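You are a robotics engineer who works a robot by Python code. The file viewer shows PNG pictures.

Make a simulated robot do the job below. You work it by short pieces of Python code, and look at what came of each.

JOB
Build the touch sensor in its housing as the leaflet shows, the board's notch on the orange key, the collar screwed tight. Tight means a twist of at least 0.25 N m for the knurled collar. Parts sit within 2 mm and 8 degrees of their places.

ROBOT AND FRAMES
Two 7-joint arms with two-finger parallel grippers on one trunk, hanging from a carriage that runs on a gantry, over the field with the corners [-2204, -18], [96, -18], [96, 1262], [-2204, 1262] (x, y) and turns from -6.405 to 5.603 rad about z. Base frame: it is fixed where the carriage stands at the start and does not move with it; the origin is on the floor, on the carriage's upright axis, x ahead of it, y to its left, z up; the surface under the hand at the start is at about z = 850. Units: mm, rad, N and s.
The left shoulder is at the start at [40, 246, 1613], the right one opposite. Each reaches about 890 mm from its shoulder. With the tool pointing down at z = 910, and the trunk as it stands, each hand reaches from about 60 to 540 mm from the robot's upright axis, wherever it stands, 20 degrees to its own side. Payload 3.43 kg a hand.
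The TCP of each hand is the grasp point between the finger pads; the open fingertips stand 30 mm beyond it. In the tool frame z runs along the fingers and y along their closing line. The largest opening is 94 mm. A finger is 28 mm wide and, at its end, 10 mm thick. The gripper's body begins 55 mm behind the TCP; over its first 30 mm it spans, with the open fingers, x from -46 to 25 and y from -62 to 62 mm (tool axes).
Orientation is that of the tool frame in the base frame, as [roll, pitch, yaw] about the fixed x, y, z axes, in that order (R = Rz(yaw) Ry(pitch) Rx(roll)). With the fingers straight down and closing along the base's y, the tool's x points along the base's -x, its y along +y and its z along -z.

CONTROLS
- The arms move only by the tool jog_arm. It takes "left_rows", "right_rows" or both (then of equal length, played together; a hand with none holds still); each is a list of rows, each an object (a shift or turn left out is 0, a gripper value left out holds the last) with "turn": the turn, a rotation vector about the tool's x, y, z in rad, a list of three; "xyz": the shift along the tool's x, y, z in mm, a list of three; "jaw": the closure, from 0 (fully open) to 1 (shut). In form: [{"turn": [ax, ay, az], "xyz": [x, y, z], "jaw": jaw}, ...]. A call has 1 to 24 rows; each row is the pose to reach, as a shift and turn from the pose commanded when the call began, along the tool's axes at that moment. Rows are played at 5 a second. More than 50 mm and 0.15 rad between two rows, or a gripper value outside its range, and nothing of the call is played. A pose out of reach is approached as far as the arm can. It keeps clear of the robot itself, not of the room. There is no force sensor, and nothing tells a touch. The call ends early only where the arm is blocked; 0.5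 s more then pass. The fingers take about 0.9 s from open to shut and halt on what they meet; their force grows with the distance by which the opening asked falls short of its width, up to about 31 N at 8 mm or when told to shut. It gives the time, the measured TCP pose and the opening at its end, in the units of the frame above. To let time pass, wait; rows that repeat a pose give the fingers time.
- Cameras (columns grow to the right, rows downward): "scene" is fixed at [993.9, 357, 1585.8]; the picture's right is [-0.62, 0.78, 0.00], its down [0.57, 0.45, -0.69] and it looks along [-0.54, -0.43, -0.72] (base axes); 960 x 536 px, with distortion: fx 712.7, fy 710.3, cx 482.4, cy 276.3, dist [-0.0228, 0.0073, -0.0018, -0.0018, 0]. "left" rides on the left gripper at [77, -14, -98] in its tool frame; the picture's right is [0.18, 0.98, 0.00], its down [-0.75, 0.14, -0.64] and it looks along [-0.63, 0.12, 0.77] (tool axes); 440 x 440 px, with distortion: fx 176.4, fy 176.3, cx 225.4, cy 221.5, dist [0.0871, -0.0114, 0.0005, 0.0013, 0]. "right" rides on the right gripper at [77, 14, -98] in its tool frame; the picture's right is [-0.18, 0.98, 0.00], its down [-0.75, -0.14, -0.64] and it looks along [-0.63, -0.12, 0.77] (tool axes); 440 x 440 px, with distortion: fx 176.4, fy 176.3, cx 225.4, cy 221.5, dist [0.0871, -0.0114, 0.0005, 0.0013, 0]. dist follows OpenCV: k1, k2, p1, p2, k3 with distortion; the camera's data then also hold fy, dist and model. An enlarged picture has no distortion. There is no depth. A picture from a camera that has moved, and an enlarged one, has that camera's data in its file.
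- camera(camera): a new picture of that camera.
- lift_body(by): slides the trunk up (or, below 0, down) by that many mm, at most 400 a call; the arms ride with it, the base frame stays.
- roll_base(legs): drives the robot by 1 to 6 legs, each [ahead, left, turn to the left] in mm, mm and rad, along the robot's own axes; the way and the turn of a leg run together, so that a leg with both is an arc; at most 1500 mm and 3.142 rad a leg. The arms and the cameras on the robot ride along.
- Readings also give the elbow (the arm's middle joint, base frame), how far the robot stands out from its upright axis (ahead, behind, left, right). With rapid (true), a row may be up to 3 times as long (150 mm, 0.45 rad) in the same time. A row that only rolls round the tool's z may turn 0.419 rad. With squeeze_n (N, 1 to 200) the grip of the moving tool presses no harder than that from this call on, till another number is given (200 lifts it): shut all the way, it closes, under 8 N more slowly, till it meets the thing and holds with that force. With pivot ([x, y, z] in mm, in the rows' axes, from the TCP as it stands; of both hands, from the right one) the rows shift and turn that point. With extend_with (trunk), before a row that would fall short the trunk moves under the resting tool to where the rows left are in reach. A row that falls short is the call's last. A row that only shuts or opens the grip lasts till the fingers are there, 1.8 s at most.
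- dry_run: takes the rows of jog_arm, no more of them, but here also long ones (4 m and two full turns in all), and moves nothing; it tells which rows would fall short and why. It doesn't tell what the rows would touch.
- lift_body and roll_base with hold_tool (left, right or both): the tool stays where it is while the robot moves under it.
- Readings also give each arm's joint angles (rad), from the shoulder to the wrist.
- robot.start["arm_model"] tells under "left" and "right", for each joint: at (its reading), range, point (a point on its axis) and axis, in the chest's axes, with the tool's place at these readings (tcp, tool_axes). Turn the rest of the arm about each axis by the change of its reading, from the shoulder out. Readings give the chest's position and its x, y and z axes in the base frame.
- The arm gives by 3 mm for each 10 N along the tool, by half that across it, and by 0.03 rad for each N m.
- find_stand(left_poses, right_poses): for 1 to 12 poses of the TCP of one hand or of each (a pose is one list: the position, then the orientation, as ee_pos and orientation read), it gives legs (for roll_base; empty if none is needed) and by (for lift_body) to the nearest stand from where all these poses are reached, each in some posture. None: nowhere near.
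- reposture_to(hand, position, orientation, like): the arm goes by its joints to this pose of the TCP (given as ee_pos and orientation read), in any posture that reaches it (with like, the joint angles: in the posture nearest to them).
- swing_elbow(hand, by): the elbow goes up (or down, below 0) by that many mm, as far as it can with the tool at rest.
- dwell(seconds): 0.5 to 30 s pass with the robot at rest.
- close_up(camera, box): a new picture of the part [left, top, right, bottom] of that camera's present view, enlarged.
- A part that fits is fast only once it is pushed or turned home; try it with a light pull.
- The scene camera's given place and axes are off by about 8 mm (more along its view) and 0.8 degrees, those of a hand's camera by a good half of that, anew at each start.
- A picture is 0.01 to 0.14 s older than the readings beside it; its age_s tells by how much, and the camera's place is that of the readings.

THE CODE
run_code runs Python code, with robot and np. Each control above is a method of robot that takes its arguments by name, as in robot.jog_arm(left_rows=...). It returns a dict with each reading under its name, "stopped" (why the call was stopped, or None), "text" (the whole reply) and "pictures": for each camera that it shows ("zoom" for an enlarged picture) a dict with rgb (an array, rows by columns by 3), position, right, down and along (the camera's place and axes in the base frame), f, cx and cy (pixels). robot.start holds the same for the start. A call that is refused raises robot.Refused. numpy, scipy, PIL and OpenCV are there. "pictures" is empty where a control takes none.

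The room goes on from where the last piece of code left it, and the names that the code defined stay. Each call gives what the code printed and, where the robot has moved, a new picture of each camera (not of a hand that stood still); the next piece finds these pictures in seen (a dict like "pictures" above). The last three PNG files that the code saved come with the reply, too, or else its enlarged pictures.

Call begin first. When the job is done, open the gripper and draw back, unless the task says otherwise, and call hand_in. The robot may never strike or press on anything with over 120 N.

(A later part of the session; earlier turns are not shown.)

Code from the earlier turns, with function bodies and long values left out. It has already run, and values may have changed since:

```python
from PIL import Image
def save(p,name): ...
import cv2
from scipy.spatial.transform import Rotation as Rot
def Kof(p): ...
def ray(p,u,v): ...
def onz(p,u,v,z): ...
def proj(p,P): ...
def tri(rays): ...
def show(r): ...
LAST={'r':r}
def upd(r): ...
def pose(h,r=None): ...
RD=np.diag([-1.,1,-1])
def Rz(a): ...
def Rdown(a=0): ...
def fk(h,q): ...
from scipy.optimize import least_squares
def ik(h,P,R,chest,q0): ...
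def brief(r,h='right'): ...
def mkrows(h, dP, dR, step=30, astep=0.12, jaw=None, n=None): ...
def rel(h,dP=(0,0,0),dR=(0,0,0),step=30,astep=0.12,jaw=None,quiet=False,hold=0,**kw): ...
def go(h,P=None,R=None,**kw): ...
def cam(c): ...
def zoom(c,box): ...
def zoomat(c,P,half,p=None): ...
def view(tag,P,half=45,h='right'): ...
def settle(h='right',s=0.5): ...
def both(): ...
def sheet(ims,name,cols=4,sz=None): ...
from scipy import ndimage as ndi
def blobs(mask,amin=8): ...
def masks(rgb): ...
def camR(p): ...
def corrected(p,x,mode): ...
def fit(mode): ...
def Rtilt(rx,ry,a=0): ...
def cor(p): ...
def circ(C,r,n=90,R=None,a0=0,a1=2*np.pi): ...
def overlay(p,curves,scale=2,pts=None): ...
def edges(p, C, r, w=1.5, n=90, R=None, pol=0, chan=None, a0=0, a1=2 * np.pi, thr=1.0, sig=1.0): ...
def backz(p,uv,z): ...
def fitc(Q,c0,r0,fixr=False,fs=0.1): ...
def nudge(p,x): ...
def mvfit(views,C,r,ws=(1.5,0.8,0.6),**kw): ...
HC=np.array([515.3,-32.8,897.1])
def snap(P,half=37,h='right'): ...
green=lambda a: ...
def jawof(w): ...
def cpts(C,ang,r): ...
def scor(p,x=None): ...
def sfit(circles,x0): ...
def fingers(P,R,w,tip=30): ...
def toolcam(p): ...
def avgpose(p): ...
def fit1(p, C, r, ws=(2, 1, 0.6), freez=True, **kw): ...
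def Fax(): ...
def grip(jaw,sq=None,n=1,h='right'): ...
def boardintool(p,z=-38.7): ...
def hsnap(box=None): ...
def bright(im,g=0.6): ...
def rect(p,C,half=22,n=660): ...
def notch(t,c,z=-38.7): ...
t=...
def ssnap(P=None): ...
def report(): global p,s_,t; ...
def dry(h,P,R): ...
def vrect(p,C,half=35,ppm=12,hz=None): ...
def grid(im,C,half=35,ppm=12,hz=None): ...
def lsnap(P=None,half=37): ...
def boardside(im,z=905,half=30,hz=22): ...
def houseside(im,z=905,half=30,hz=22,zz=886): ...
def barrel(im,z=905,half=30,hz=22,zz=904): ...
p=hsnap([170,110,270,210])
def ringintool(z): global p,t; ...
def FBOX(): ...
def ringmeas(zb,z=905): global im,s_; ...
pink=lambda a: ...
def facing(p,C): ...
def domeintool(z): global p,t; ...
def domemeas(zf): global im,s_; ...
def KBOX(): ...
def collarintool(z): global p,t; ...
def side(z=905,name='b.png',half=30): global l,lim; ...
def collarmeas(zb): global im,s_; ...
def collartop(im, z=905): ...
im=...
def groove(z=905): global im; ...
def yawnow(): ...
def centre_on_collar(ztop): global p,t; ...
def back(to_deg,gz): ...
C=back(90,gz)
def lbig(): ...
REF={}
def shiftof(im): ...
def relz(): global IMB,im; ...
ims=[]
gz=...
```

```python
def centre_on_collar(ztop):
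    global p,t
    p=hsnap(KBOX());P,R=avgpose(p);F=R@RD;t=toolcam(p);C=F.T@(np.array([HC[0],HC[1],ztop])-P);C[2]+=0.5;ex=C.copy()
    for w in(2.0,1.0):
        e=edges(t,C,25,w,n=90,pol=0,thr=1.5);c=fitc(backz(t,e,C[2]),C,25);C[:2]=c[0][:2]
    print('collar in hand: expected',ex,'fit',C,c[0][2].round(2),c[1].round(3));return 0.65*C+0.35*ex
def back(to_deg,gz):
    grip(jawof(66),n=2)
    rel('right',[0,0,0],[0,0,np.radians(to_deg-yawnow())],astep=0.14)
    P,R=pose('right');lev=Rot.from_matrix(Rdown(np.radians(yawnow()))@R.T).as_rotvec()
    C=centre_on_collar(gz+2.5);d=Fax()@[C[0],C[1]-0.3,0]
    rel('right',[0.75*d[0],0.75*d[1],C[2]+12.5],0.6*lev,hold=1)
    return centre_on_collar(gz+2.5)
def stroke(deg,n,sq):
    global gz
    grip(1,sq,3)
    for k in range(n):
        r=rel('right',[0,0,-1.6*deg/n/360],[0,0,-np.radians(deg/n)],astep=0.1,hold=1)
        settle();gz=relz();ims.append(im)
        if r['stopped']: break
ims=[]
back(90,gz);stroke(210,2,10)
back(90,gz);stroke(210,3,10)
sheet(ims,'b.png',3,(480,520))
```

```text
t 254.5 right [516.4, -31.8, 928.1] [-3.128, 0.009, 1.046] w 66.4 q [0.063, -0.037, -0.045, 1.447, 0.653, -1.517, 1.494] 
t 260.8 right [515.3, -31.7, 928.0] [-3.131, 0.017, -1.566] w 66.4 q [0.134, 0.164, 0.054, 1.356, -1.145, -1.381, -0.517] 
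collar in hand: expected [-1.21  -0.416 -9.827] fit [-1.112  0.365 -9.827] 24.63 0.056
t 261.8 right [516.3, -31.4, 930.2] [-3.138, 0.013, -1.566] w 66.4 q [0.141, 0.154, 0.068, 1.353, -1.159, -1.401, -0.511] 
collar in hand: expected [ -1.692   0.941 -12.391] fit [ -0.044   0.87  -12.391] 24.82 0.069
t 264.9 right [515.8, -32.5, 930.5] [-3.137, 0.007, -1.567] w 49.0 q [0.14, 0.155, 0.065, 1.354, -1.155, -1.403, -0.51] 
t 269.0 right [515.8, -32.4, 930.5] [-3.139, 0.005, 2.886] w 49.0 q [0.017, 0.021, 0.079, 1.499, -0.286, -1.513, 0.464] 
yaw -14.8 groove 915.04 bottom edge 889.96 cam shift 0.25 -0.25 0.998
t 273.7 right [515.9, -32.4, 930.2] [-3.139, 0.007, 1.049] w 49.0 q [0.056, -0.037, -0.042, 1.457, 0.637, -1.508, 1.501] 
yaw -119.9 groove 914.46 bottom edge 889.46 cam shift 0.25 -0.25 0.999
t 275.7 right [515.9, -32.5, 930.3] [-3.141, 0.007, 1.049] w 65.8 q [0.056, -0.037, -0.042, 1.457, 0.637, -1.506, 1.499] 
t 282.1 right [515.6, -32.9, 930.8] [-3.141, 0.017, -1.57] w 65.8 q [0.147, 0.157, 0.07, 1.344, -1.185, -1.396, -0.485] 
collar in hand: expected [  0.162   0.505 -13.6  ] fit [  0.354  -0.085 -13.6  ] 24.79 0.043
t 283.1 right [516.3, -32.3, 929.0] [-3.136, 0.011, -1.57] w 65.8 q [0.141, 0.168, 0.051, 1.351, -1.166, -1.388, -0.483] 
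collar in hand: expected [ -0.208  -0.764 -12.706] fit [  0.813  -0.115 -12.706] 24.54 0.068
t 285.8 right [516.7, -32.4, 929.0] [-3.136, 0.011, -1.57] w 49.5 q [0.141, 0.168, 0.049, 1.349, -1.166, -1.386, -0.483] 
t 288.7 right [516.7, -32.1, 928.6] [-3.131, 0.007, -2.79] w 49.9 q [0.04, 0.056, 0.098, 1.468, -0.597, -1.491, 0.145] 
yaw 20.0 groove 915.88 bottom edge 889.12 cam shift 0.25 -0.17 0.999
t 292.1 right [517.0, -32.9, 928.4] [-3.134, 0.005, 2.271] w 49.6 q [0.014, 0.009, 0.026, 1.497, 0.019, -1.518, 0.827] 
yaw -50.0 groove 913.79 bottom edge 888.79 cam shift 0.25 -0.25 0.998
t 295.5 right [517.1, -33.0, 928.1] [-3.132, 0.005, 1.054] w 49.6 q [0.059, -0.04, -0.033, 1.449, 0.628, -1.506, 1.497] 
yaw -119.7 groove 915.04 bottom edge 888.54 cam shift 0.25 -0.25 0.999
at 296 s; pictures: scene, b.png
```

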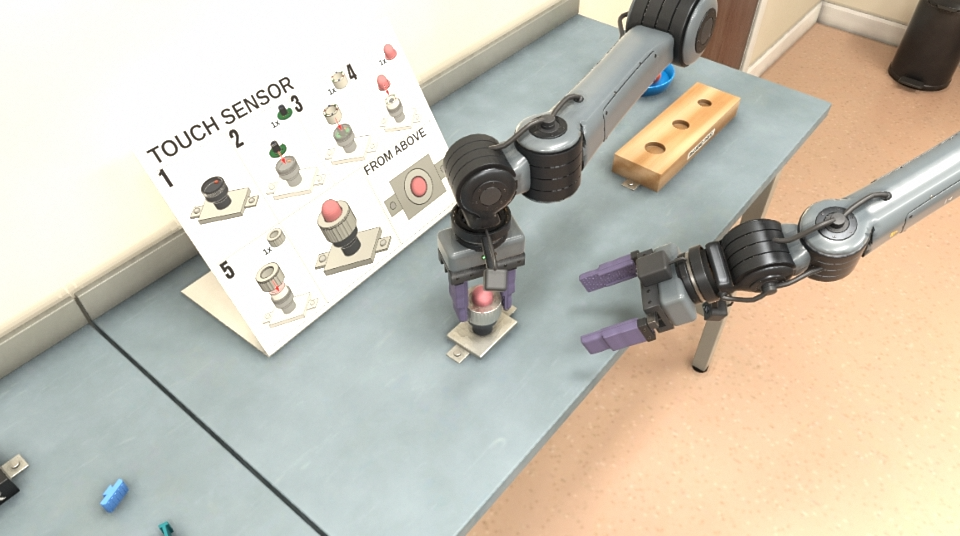

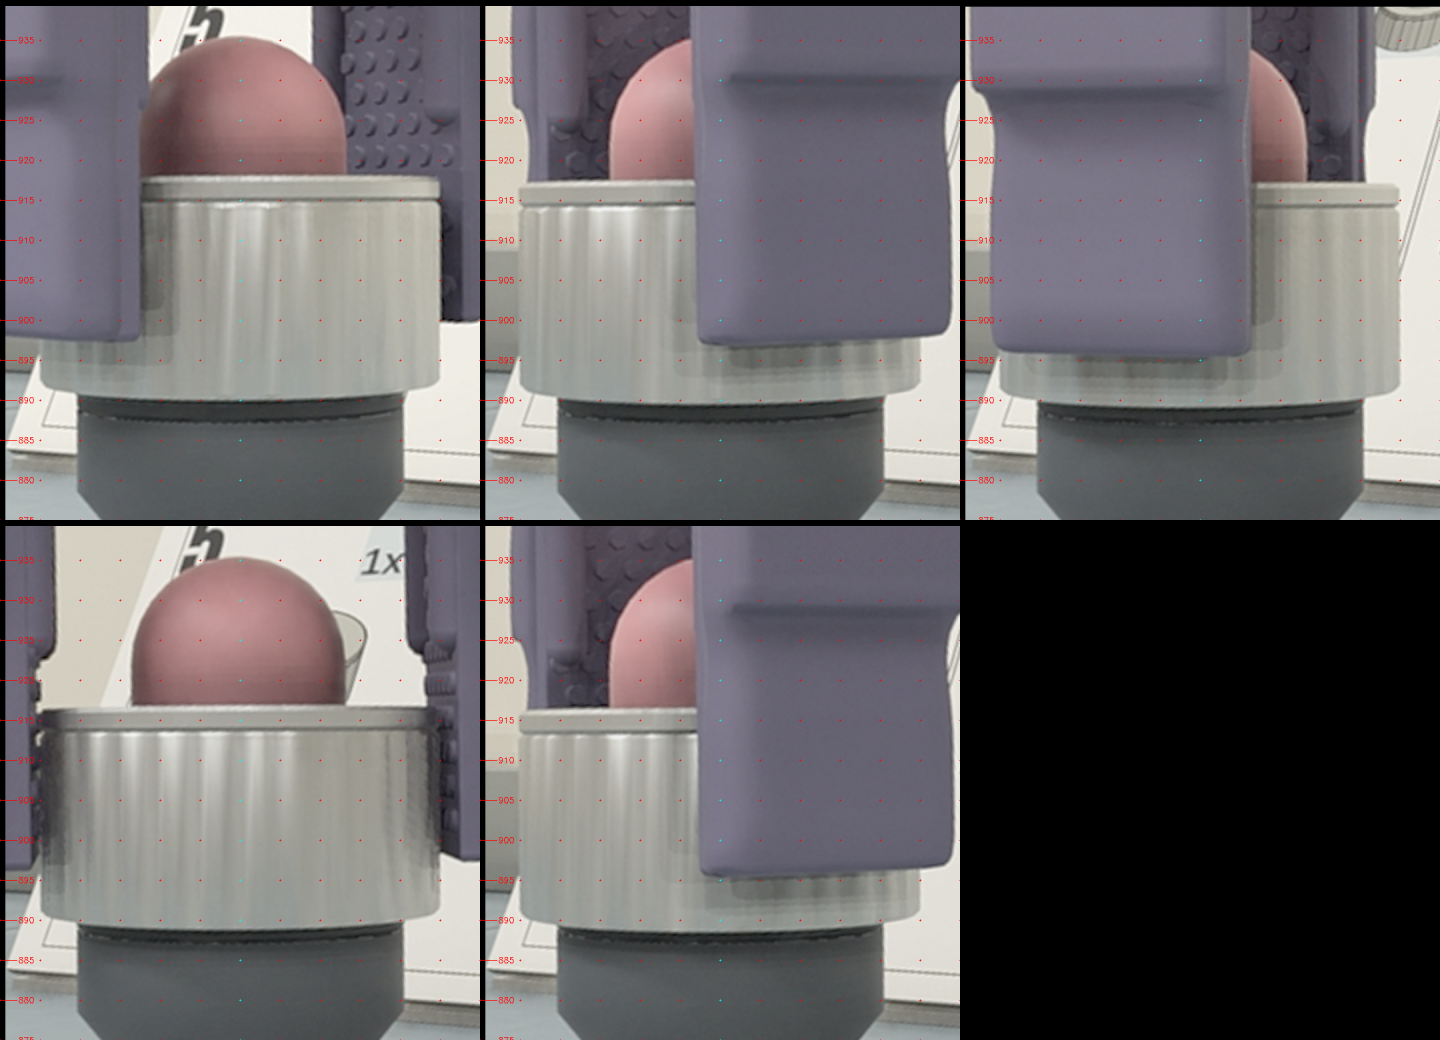

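```python
LOG=[]
def relz(pr=True):
    global im,IMB
    l,b=lbig();du,dz,v=shiftof(b)
    M=np.float32([[1,0,-du*12+0.92*12],[0,1,dz*12+12]]);IMB=cv2.warpAffine(b,M,(b.shape[1],b.shape[0]))
    a=IMB.astype(float).mean(2)
    col=a[:,320:400].mean(1);d=np.gradient(col);k0=int((940-891.5)*12);k=np.argmin(d[k0:k0+80])+k0
    be=940-(k+.5)/12
    if pr: print('yaw',round(yawnow(),2),'bottom edge',round(be,2),'cam shift',round(du,2),round(dz,2),round(v,3))
    LOG.append((yawnow(),be,IMB))
    im=grid(bright(IMB),[0,0,900],30,12,40)[:780];return be+25
def back(to_deg,gz):
    grip(jawof(66),n=2)
    rel('right',[0,0,0],[0,0,np.radians(to_deg-yawnow())],astep=0.14)
    for g in(1.0,0.6):
        P,R=pose('right');lev=Rot.from_matrix(Rdown(np.radians(yawnow()))@R.T).as_rotvec()
        C=centre_on_collar(gz+2.5);d=Fax()@[C[0],C[1]-0.3,0]
        rel('right',[0.75*g*d[0],0.75*g*d[1],g*(C[2]+12.5)],g*lev,hold=1)
    return centre_on_collar(gz+2.5)
gz=relz();ims=[]
back(90,gz);stroke(210,6,10)
sheet(ims,'b.png',3,(480,520))
```

```text
yaw -119.72 bottom edge 888.54 cam shift 0.25 -0.25 0.999
t 297.0 right [517.0, -33.2, 927.7] [-3.132, 0.005, 1.052] w 65.5 q [0.059, -0.04, -0.033, 1.447, 0.628, -1.506, 1.499] 
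t 303.3 right [514.6, -32.4, 927.6] [-3.136, 0.009, -1.573] w 65.5 q [0.143, 0.176, 0.037, 1.346, -1.161, -1.377, -0.478] 
collar in hand: expected [ -0.335  -0.736 -11.774] fit [ -0.122   0.067 -11.774] 24.86 0.099
t 304.4 right [518.1, -33.0, 929.0] [3.139, 0.003, -1.575] w 65.5 q [0.15, 0.169, 0.045, 1.339, -1.169, -1.393, -0.475] 
collar in hand: expected [ -0.014   1.633 -12.908] fit [  0.668   0.765 -12.908] 24.87 0.101
t 305.4 right [515.5, -32.7, 928.3] [-3.141, -0.005, -1.575] w 65.5 q [0.145, 0.175, 0.03, 1.349, -1.155, -1.389, -0.471] 
collar in hand: expected [  0.036  -0.955 -12.507] fit [ -0.498   0.26  -12.507] 24.96 0.114
t 307.8 right [515.9, -32.8, 928.5] [-3.14, -0.005, -1.575] w 49.6 q [0.145, 0.175, 0.03, 1.349, -1.155, -1.389, -0.471] 
t 309.5 right [514.9, -32.8, 928.1] [-3.138, -0.003, -2.185] w 49.6 q [0.089, 0.094, 0.103, 1.408, -0.901, -1.468, -0.169] 
yaw 54.52 bottom edge 888.38 cam shift 0.25 -0.17 0.999
t 311.9 right [515.1, -33.0, 928.0] [-3.139, -0.003, -2.799] w 49.6 q [0.047, 0.049, 0.106, 1.457, -0.602, -1.499, 0.15] 
yaw 19.63 bottom edge 888.04 cam shift 1.08 0.75 0.998
t 314.0 right [517.6, -33.1, 928.4] [-3.139, -0.002, 2.882] w 49.6 q [0.024, 0.021, 0.082, 1.485, -0.302, -1.511, 0.482] 
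yaw -15.33 bottom edge 887.88 cam shift 1.08 0.83 0.997
t 316.4 right [517.4, -33.3, 928.3] [-3.141, -0.001, 2.264] w 49.6 q [0.016, 0.0, 0.042, 1.496, 0.007, -1.515, 0.829] 
yaw -50.57 bottom edge 887.79 cam shift 1.08 0.75 0.997
t 318.6 right [517.2, -33.3, 928.2] [-3.138, -0.003, 1.656] w 49.6 q [0.026, -0.019, 0.0, 1.484, 0.314, -1.513, 1.171] 
yaw -85.12 bottom edge 887.54 cam shift 1.08 0.83 0.998
t 320.8 right [517.1, -33.4, 927.9] [-3.13, -0.001, 1.049] w 49.7 q [0.058, -0.045, -0.024, 1.449, 0.621, -1.503, 1.499] 
yaw -120.3 bottom edge 887.46 cam shift 0.58 -1.08 0.998
at 321 s; pictures: scene, b.png
```

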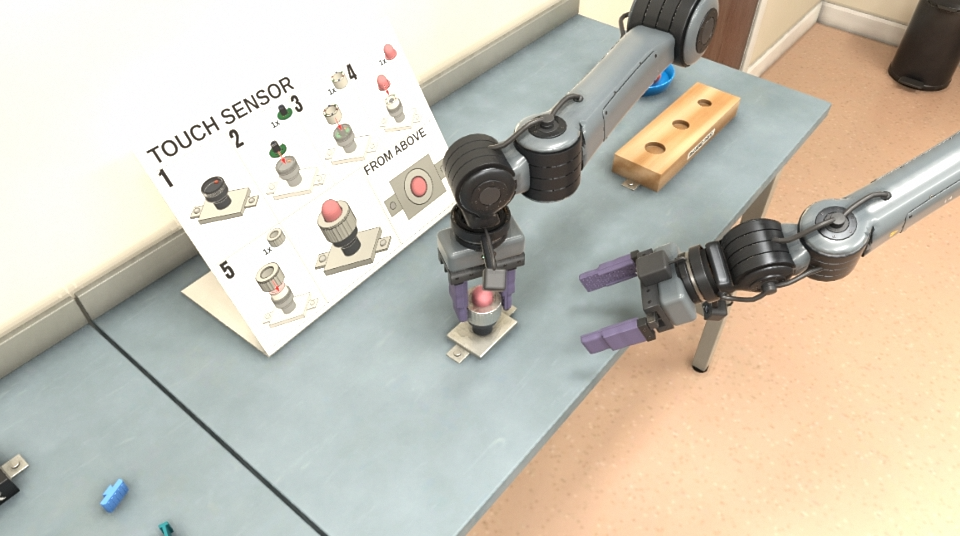

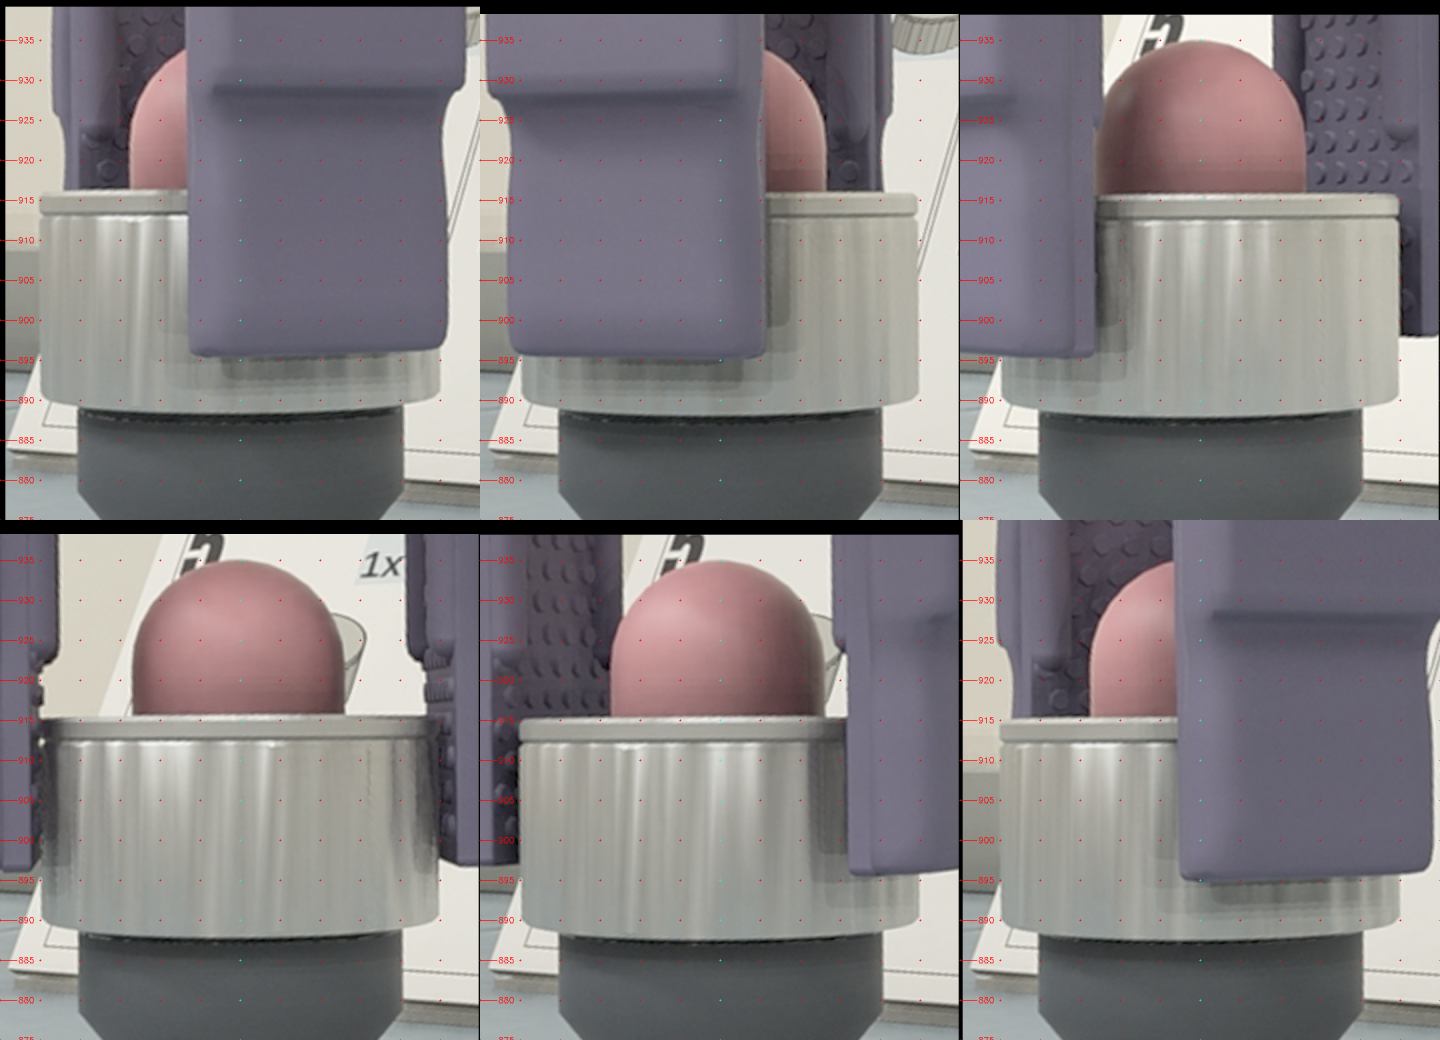

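```python
KY=[]
def knurl():
    # unwrapped strips of the knurl: side camera (fixed) and hand camera (turns with the hand)
    global gz
    gz=relz(False)
    a=np.radians(np.linspace(-50,50,700));x=(25*np.sin(a)*280/(280-25*np.cos(a))+30)*12
    y=np.linspace((940-909)*12,(940-892)*12,40);X,Y=np.meshgrid(x,y)
    s1=cv2.remap(IMB,X.astype(np.float32),Y.astype(np.float32),cv2.INTER_LINEAR)
    p=zoom('right',[182,150,256,224]);p['tool']=pose('right');t=toolcam(p)
    a=np.radians(np.linspace(120,220,700));zz=np.linspace(-20,-42,40);A,Z=np.meshgrid(a,zz)
    uv=proj(t,np.c_[24.8*np.cos(A).ravel(),24.8*np.sin(A).ravel(),Z.ravel()]).reshape(40,700,2).astype(np.float32)
    s2=cv2.remap(t['rgb'],uv[...,0],uv[...,1],cv2.INTER_LINEAR)
    KY.append(dict(yaw=yawnow(),be=gz-25,s1=s1,s2=s2,w=LAST['r']['right_width'],P=pose('right')[0],t=t))
    pr=lambda s:(lambda v:v-ndi.gaussian_filter1d(v,25))(ndi.gaussian_filter1d(s.astype(float).mean((0,2)),2))[130:570]
    c=np.corrcoef(pr(KY[-1]['s1']),pr(KY[-2]['s1']))[0,1] if len(KY)>1 else 0
    print('yaw',round(yawnow(),2),'edge',round(gz-25,2),'w',KY[-1]['w'],'side picture same as last:',round(c,2));return c
def kymo(K,name='b.png'):
    def enh(s):
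        g=s.astype(np.float32).mean(2);g=g-ndi.gaussian_filter1d(g,30,axis=1);return np.clip(128+6*g,0,255).astype(np.uint8)
    rows=[]
    for k in K:
        r_=np.hstack([enh(k['s1']),np.zeros((40,6),np.uint8),enh(k['s2'])]);r_=np.dstack([r_]*3).copy();cv2.putText(r_,'%.1f'%k['yaw'],(2,14),0,0.45,(255,0,0),1);r_[-1]=0;rows.append(r_)
    Image.fromarray(np.vstack(rows)).save(name)
back(-10,gz);grip(1,8,4);settle();knurl()
same=0
for k in range(16):
    r=rel('right',[0,0,-0.01],[0,0,-np.radians(4)],astep=0.035,hold=1,quiet=True);c=knurl()
    same=same+1 if c>0.93 else 0
    if r['stopped'] or same>=2: break
kymo(KY)
```

```text
t 322.3 right [517.6, -32.4, 928.4] [-3.129, 0.0, 1.042] w 65.6 q [0.061, -0.045, -0.024, 1.445, 0.623, -1.503, 1.503] 
t 325.5 right [515.7, -33.2, 927.4] [-3.131, 0.009, 2.971] w 65.6 q [0.014, 0.031, 0.059, 1.492, -0.272, -1.499, 0.382] 
collar in hand: expected [ -0.023  -0.247 -12.285] fit [  0.876  -0.051 -12.285] 25.12 0.197
t 326.5 right [514.6, -32.3, 928.2] [3.141, -0.004, 2.968] w 65.6 q [0.021, 0.017, 0.082, 1.489, -0.281, -1.513, 0.37] 
collar in hand: expected [  0.19   -0.435 -13.306] fit [  0.935   0.018 -13.306] 25.19 0.107
t 327.5 right [517.2, -33.6, 926.4] [3.141, -0.002, 2.968] w 65.6 q [0.023, 0.019, 0.082, 1.482, -0.279, -1.51, 0.37] 
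collar in hand: expected [ -0.872  -0.064 -12.003] fit [ -0.064   0.842 -12.003] 25.14 0.066
t 330.4 right [516.1, -32.9, 926.4] [3.141, -0.002, 2.968] w 49.6 q [0.023, 0.017, 0.082, 1.484, -0.279, -1.51, 0.37] 
yaw -9.95 edge 887.54 w 49.6 side picture same as last: 0
yaw -13.73 edge 887.54 w 49.6 side picture same as last: -0.17
yaw -17.91 edge 887.54 w 49.6 side picture same as last: -0.19
yaw -21.86 edge 887.54 w 49.6 side picture same as last: -0.19
yaw -25.7 edge 887.54 w 49.6 side picture same as last: -0.34
yaw -29.77 edge 887.46 w 49.6 side picture same as last: -0.42
yaw -33.72 edge 887.46 w 49.6 side picture same as last: -0.41
yaw -37.85 edge 887.46 w 49.6 side picture same as last: -0.41
yaw -41.75 edge 887.46 w 49.6 side picture same as last: -0.4
yaw -45.76 edge 887.46 w 49.6 side picture same as last: -0.36
yaw -49.71 edge 887.38 w 49.6 side picture same as last: -0.33
yaw -53.72 edge 887.38 w 49.6 side picture same as last: -0.35
yaw -57.85 edge 887.38 w 49.5 side picture same as last: 0.44
yaw -61.86 edge 887.29 w 49.6 side picture same as last: -0.29
yaw -65.81 edge 887.29 w 49.5 side picture same as last: -0.32
yaw -69.53 edge 887.29 w 49.6 side picture same as last: 0.22
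yaw -73.54 edge 887.38 w 49.5 side picture same as last: 0.78
at 343 s; pictures: scene, right, b.png
```

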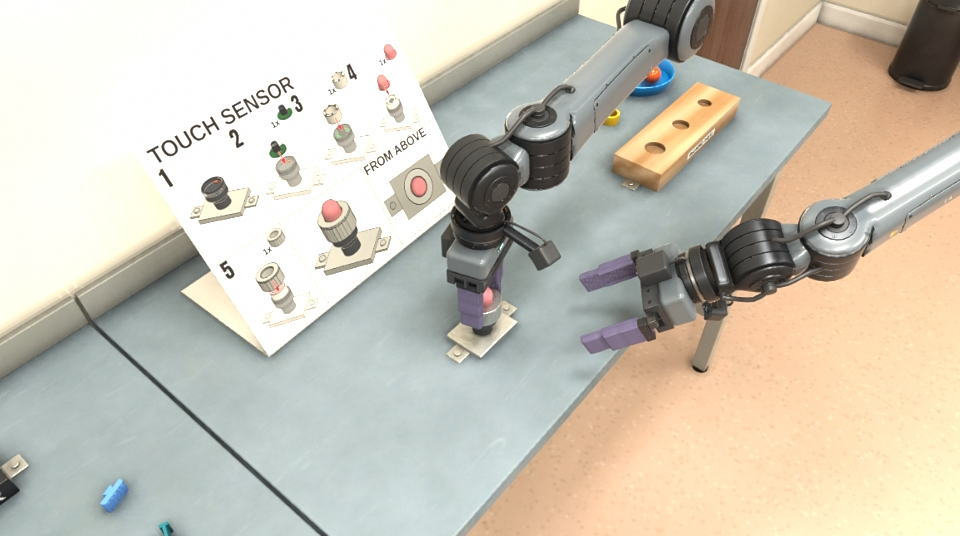

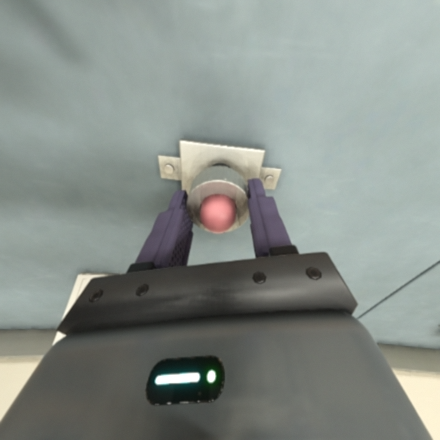

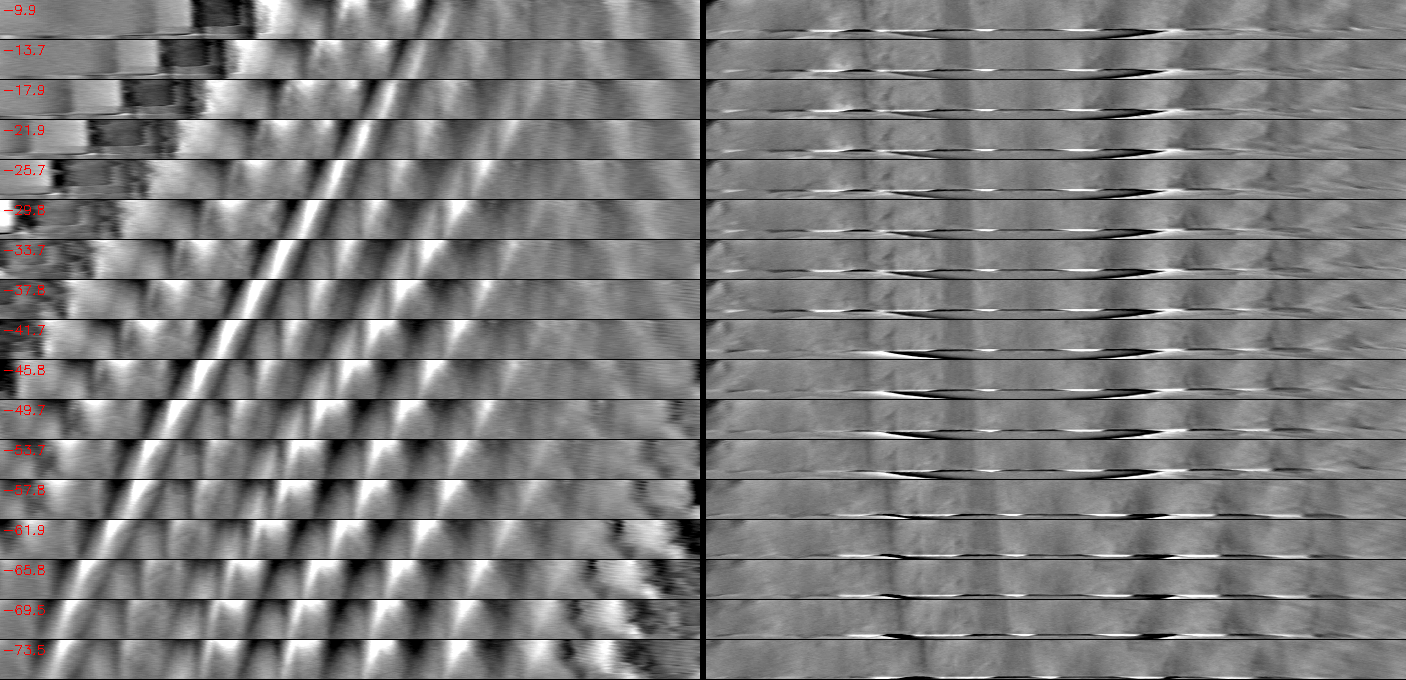

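```python
back(35,gz)
def tipz():
    settle();relz(False);a=IMB.astype(float).mean(2);col=a[:,280:440].mean(1);d=np.gradient(ndi.gaussian_filter1d(col,1));k0=int((940-912)*12);k1=int((940-891)*12);k=np.argmax(d[k0:k1])+k0
    o=0.5*(d[k-1]-d[k+1])/(d[k-1]-2*d[k]+d[k+1]);return 940-(k+o+.5)/12
grip(1,8,4);z0=tipz();print('tip',z0,'collar edge',LOG[-1][1])
for k in range(1,10):
    rel('right',[0,0,1.0],step=0.5,hold=1,quiet=True);z=tipz();print(k,'tip moved',round(z-z0,2),'lag',round(k-(z-z0),2),'collar edge',round(LOG[-1][1],2))
    if z-z0>3: break
grip(jawof(66),n=2);z=tipz();print('released: tip moved',round(z-z0,2))
Image.fromarray(im).save('b.png')
```

```text
t 344.9 right [517.7, -31.8, 928.1] [-3.14, 0.001, 1.848] w 66.5 q [0.026, -0.016, 0.002, 1.482, 0.284, -1.506, 1.007] 
t 348.2 right [516.9, -32.6, 927.4] [-3.14, 0.004, -2.529] w 66.5 q [0.065, 0.07, 0.113, 1.435, -0.744, -1.478, 0.012] 
collar in hand: expected [ -0.697   0.127 -12.127] fit [  0.288   1.116 -12.127] 24.58 0.041
t 349.3 right [516.1, -32.3, 927.3] [-3.139, 0.003, -2.531] w 66.5 q [0.063, 0.066, 0.115, 1.438, -0.744, -1.482, 0.014] 
collar in hand: expected [ -0.038  -0.022 -12.461] fit [  0.048   0.628 -12.461] 24.52 0.046
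t 350.6 right [515.9, -32.7, 927.2] [3.137, -0.002, -2.526] w 66.5 q [0.068, 0.063, 0.122, 1.431, -0.75, -1.491, 0.007] 
collar in hand: expected [ -0.305  -0.192 -12.435] fit [  0.454   0.769 -12.435] 24.58 0.072
t 353.6 right [515.9, -32.2, 927.2] [3.137, -0.002, -2.526] w 48.9 q [0.068, 0.063, 0.122, 1.433, -0.75, -1.491, 0.007] 
tip 891.7014505303579 collar edge 887.375
1 tip moved -0.06 lag 1.06 collar edge 887.29
2 tip moved 0.27 lag 1.73 collar edge 887.29
3 tip moved 1.69 lag 1.31 collar edge 887.38
4 tip moved 3.22 lag 0.78 collar edge 887.29
t 361.1 right [516.2, -33.6, 930.6] [3.138, -0.001, -2.528] w 66.0 q [0.066, 0.054, 0.133, 1.445, -0.756, -1.504, 0.005] 
released: tip moved 6.39
at 362 s; pictures: scene, right, b.png
```

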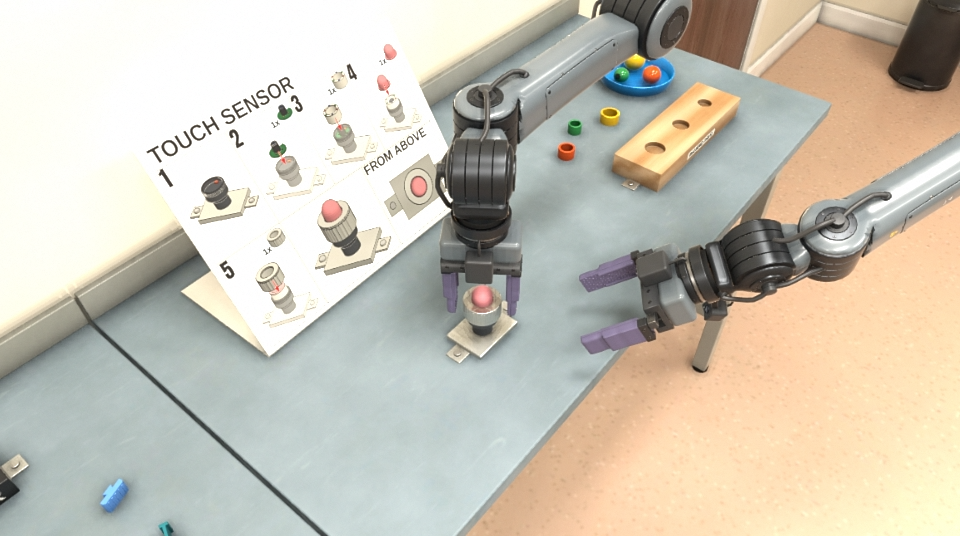

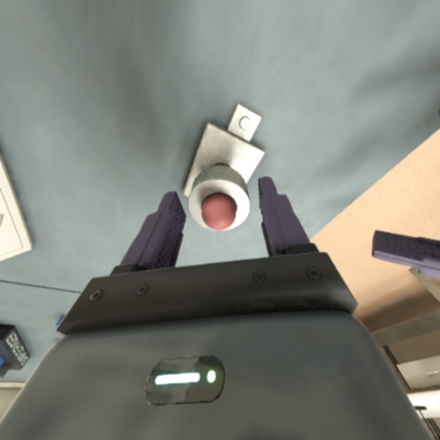

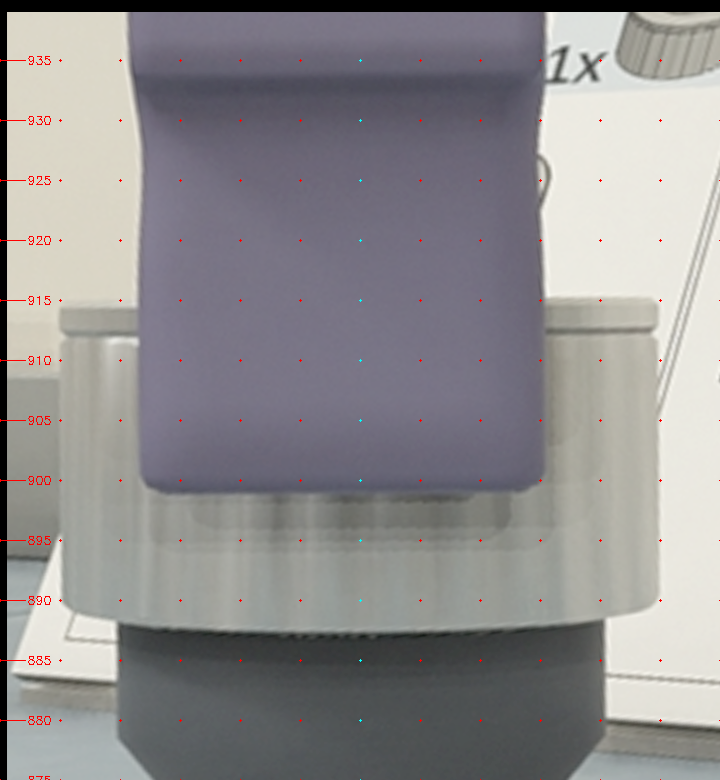

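```python
def tipfrom(B):
    a=B.astype(float);v=(a[...,2]-a[...,1])[:,200:480].mean(1);k0=int((940-912)*12);top=v[k0:k0+40].mean();bot=v[int((940-890.5)*12):int((940-889)*12)].mean();h=(top+bot)/2
    k=k0+np.argmax(v[k0:]<h);o=(v[k-1]-h)/(v[k-1]-v[k]);return 940-(k-1+o+.5)/12
zs=[tipfrom(x[2]) for x in LOG[-6:]];print(np.array(zs),np.array(zs)-zs[0])
sheet([bright(x[2][380:680,100:620]) for x in LOG[-6:]],'b.png',3)
```

```text
[894.624 894.552 894.889 896.311 897.855 898.916] [ 0.    -0.072  0.265  1.687  3.231  4.292]
at 362 s; pictures: b.png
```

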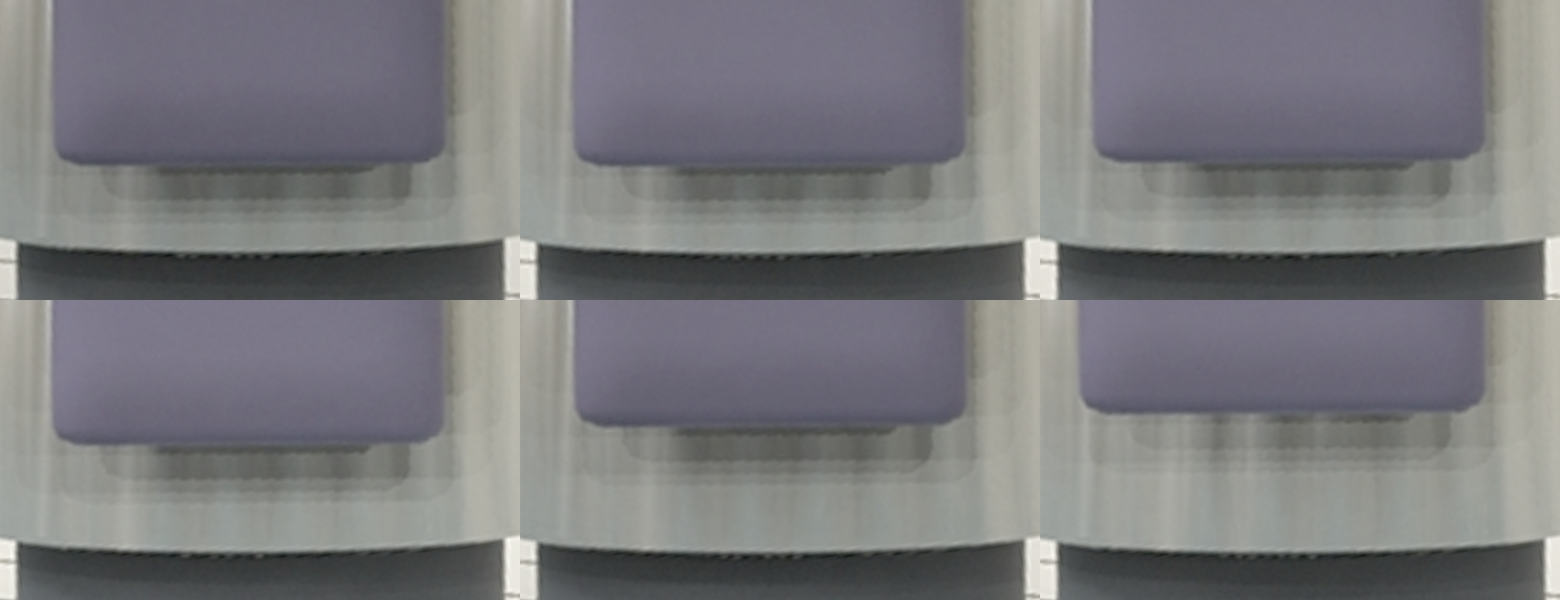

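```python
def kshift(A,B):
    # turn of the collar between two side pictures, in degrees (clockwise positive)
    pr=lambda s:(lambda v:v-ndi.gaussian_filter1d(v,25))(ndi.gaussian_filter1d(s.astype(float).mean((0,2)),2))
    a,b=pr(A),pr(B);ss=np.arange(-21,36);c=[np.corrcoef(a[270:520],b[270-s:520-s])[0,1] for s in ss];k=np.argmax(c);return ss[k]/7.,c[k]
def tighten(sq,n,deg=3):
    global KY
    KY=[];grip(1,sq,4);settle();knurl();y0=KY[0]['yaw'];tot=0;still=0
    for k in range(1,n+1):
        r=rel('right',[0,0,-0.01],[0,0,-np.radians(deg)],astep=0.03,hold=2,quiet=True);knurl()
        d,c=kshift(KY[-2]['s1'],KY[-1]['s1']);tot+=d
        print('   told',k*deg,'hand',round(y0-KY[-1]['yaw'],2),'collar',round(tot,2),'step',round(d,2),round(c,2),'P',KY[-1]['P'])
        still=still+1 if d<0.25*deg else 0
        if r['stopped'] or still>=2: print(r['stopped']);break
    kymo(KY)
back(-25,gz);tighten(20,16)
```

```text
t 362.1 right [516.2, -33.6, 930.7] [3.138, -0.001, -2.528] w 66.0 q [0.066, 0.054, 0.133, 1.447, -0.756, -1.504, 0.005] 
t 364.1 right [515.3, -34.2, 931.8] [3.136, -0.003, 2.704] w 66.0 q [0.016, 0.009, 0.086, 1.506, -0.232, -1.52, 0.585] 
collar in hand: expected [ -0.206   0.503 -16.571] fit [ -0.21    0.599 -16.571] 24.92 0.173
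t 365.1 right [515.2, -33.0, 928.3] [3.138, -0.001, 2.706] w 66.0 q [0.017, 0.01, 0.08, 1.496, -0.232, -1.511, 0.585] 
collar in hand: expected [  0.372  -0.388 -13.389] fit [ -0.041   0.613 -13.389] 25.02 0.121
t 366.1 right [515.6, -33.1, 926.1] [-3.132, 0.003, 2.706] w 66.0 q [0.016, 0.024, 0.061, 1.494, -0.223, -1.508, 0.597] 
collar in hand: expected [ -0.053   0.673 -11.554] fit [  0.011   1.428 -11.554] 24.86 0.1
t 368.6 right [515.9, -33.1, 928.3] [-3.137, 0.001, 2.708] w 49.3 q [0.017, 0.021, 0.063, 1.492, -0.225, -1.508, 0.593] 
yaw -24.84 edge 887.29 w 49.3 side picture same as last: 0
yaw -27.82 edge 887.29 w 49.3 side picture same as last: -0.15
   told 3 hand 2.98 collar 2.86 step 2.86 0.99 P [516.  -33.2 928.3]
yaw -30.97 edge 887.29 w 49.7 side picture same as last: -0.12
   told 6 hand 6.13 collar 5.71 step 2.86 0.99 P [516.  -33.2 928.2]
yaw -34.07 edge 887.29 w 49.7 side picture same as last: 0.0
   told 9 hand 9.22 collar 8.29 step 2.57 0.99 P [516.  -33.2 928.2]
yaw -36.88 edge 887.38 w 49.7 side picture same as last: -0.11
   told 12 hand 12.03 collar 11.14 step 2.86 0.99 P [516.1 -33.2 928.2]
yaw -40.03 edge 887.29 w 49.7 side picture same as last: -0.09
   told 15 hand 15.18 collar 14.14 step 3.0 0.99 P [516.1 -33.2 928.2]
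yaw -42.89 edge 887.29 w 49.7 side picture same as last: -0.01
   told 18 hand 18.05 collar 16.71 step 2.57 0.99 P [516.2 -33.2 928.2]
yaw -45.81 edge 887.29 w 49.7 side picture same as last: -0.07
   told 21 hand 20.97 collar 19.57 step 2.86 0.99 P [516.1 -33.2 928.2]
yaw -48.79 edge 887.29 w 49.7 side picture same as last: -0.17
   told 24 hand 23.95 collar 22.57 step 3.0 0.99 P [516.1 -33.1 928.1]
yaw -51.94 edge 887.21 w 49.7 side picture same as last: -0.13
   told 27 hand 27.1 collar 25.43 step 2.86 0.99 P [516.1 -33.1 928.1]
yaw -54.87 edge 887.21 w 49.7 side picture same as last: -0.09
   told 30 hand 30.02 collar 28.14 step 2.71 0.99 P [516.2 -33.2 928.1]
yaw -57.96 edge 887.21 w 49.7 side picture same as last: -0.09
   told 33 hand 33.12 collar 31.0 step 2.86 0.99 P [516.2 -33.2 928.1]
yaw -60.82 edge 887.21 w 49.7 side picture same as last: -0.06
   told 36 hand 35.98 collar 33.86 step 2.86 0.99 P [516.3 -33.2 928.1]
yaw -63.92 edge 887.12 w 49.7 side picture same as last: -0.06
   told 39 hand 39.08 collar 36.57 step 2.71 0.98 P [516.3 -33.3 928.1]
yaw -66.73 edge 887.12 w 49.7 side picture same as last: 0.01
   told 42 hand 41.88 collar 39.29 step 2.71 0.99 P [516.3 -33.3 928.1]
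yaw -69.71 edge 887.12 w 49.7 side picture same as last: 0.05
   told 45 hand 44.86 collar 42.0 step 2.71 0.99 P [516.3 -33.3 928. ]
yaw -72.51 edge 887.12 w 49.7 side picture same as last: 0.17
   told 48 hand 47.67 collar 44.43 step 2.43 0.99 P [516.3 -33.3 928. ]
at 384 s; pictures: scene, right, b.png
```

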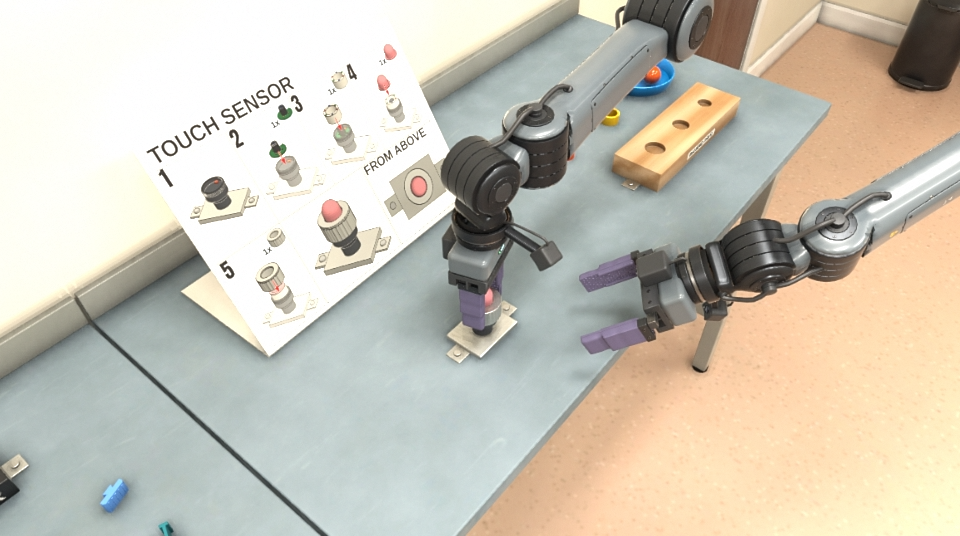

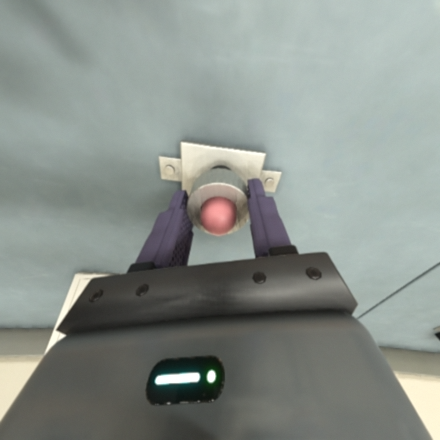

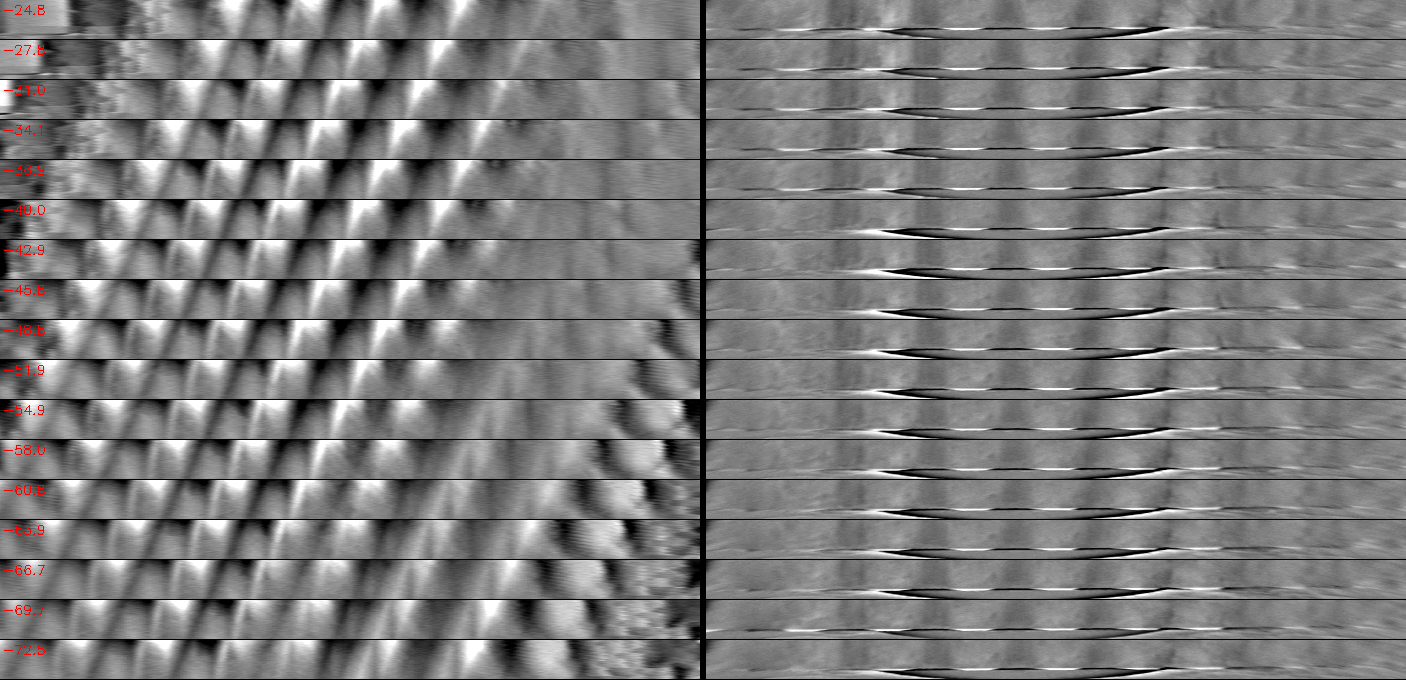

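```python
y1=yawnow();grip(jawof(66),n=2);settle();print('spring on release',round(y1-yawnow(),2))
back(-25,gz);tighten(20,16)
```

```text
t 384.7 right [516.2, -33.2, 927.9] [-3.136, -0.001, 1.865] w 66.6 q [0.021, -0.01, 0.012, 1.489, 0.199, -1.513, 1.066] 
spring on release 0.63
t 385.7 right [516.2, -33.3, 928.0] [-3.136, -0.001, 1.865] w 66.6 q [0.021, -0.01, 0.012, 1.489, 0.199, -1.513, 1.065] 
t 387.4 right [515.0, -33.1, 927.3] [-3.135, 0.003, 2.703] w 66.6 q [0.017, 0.021, 0.056, 1.491, -0.192, -1.508, 0.572] 
collar in hand: expected [ -0.317  -0.31  -12.413] fit [  0.019   0.18  -12.413] 25.15 0.095
t 388.7 right [515.0, -32.8, 927.4] [3.14, 0.0, 2.71] w 66.6 q [0.017, 0.012, 0.07, 1.491, -0.199, -1.506, 0.56] 
collar in hand: expected [ -0.162  -0.109 -12.911] fit [  0.434  -0.227 -12.911] 25.24 0.141
t 389.7 right [515.0, -32.8, 927.3] [3.141, -0.001, 2.709] w 66.6 q [0.017, 0.014, 0.07, 1.491, -0.199, -1.506, 0.56] 
collar in hand: expected [ -0.165  -0.111 -12.913] fit [  0.413  -0.197 -12.913] 25.26 0.138
t 392.0 right [514.9, -33.1, 927.3] [3.141, 0.001, 2.711] w 49.3 q [0.017, 0.014, 0.07, 1.491, -0.199, -1.508, 0.56] 
yaw -24.67 edge 887.04 w 49.3 side picture same as last: 0
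yaw -27.48 edge 887.04 w 49.3 side picture same as last: 0.01
   told 3 hand 2.81 collar 2.57 step 2.57 0.99 P [514.9 -33.  927.3]
yaw -30.63 edge 887.04 w 49.3 side picture same as last: -0.0
   told 6 hand 5.96 collar 5.43 step 2.86 1.0 P [514.9 -33.1 927.3]
yaw -33.55 edge 887.12 w 49.3 side picture same as last: -0.06
   told 9 hand 8.88 collar 8.14 step 2.71 0.99 P [514.8 -33.1 927.3]
yaw -36.42 edge 886.96 w 49.3 side picture same as last: -0.06
   told 12 hand 11.75 collar 10.86 step 2.71 0.99 P [514.8 -33.  927.4]
yaw -39.57 edge 887.04 w 49.3 side picture same as last: 0.07
   told 15 hand 14.9 collar 13.29 step 2.43 0.99 P [514.8 -33.1 927.4]
yaw -42.55 edge 887.04 w 49.3 side picture same as last: -0.05
   told 18 hand 17.88 collar 16.14 step 2.86 0.99 P [514.8 -33.1 927.4]
yaw -45.41 edge 887.04 w 49.4 side picture same as last: 0.18
   told 21 hand 20.74 collar 18.14 step 2.0 0.99 P [514.6 -32.9 927.5]
yaw -48.39 edge 887.04 w 49.3 side picture same as last: 0.69
   told 24 hand 23.72 collar 19.14 step 1.0 1.0 P [515.5 -32.5 927.1]
yaw -51.54 edge 886.96 w 49.1 side picture same as last: 0.91
   told 27 hand 26.87 collar 19.57 step 0.43 1.0 P [515.7 -32.8 927.2]
yaw -54.75 edge 886.96 w 48.7 side picture same as last: 0.8
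   told 30 hand 30.08 collar 20.43 step 0.86 0.99 P [515.8 -32.9 927.4]
yaw -57.39 edge 887.04 w 48.7 side picture same as last: 0.03
   told 33 hand 32.72 collar 22.86 step 2.43 0.99 P [515.7 -32.9 927.4]
yaw -60.37 edge 886.96 w 48.7 side picture same as last: -0.09
   told 36 hand 35.7 collar 25.71 step 2.86 0.99 P [515.8 -32.9 927.3]
yaw -63.52 edge 886.96 w 48.7 side picture same as last: -0.07
   told 39 hand 38.85 collar 28.43 step 2.71 0.99 P [515.7 -33.  927.3]
yaw -66.33 edge 886.96 w 48.7 side picture same as last: -0.13
   told 42 hand 41.65 collar 31.29 step 2.86 0.99 P [515.7 -33.  927.3]
yaw -69.19 edge 886.96 w 48.7 side picture same as last: -0.01
   told 45 hand 44.52 collar 33.86 step 2.57 1.0 P [515.7 -33.  927.3]
yaw -72.23 edge 886.96 w 48.7 side picture same as last: -0.14
   told 48 hand 47.56 collar 36.71 step 2.86 0.99 P [515.7 -33.  927.3]
at 408 s; pictures: scene, b.png
```

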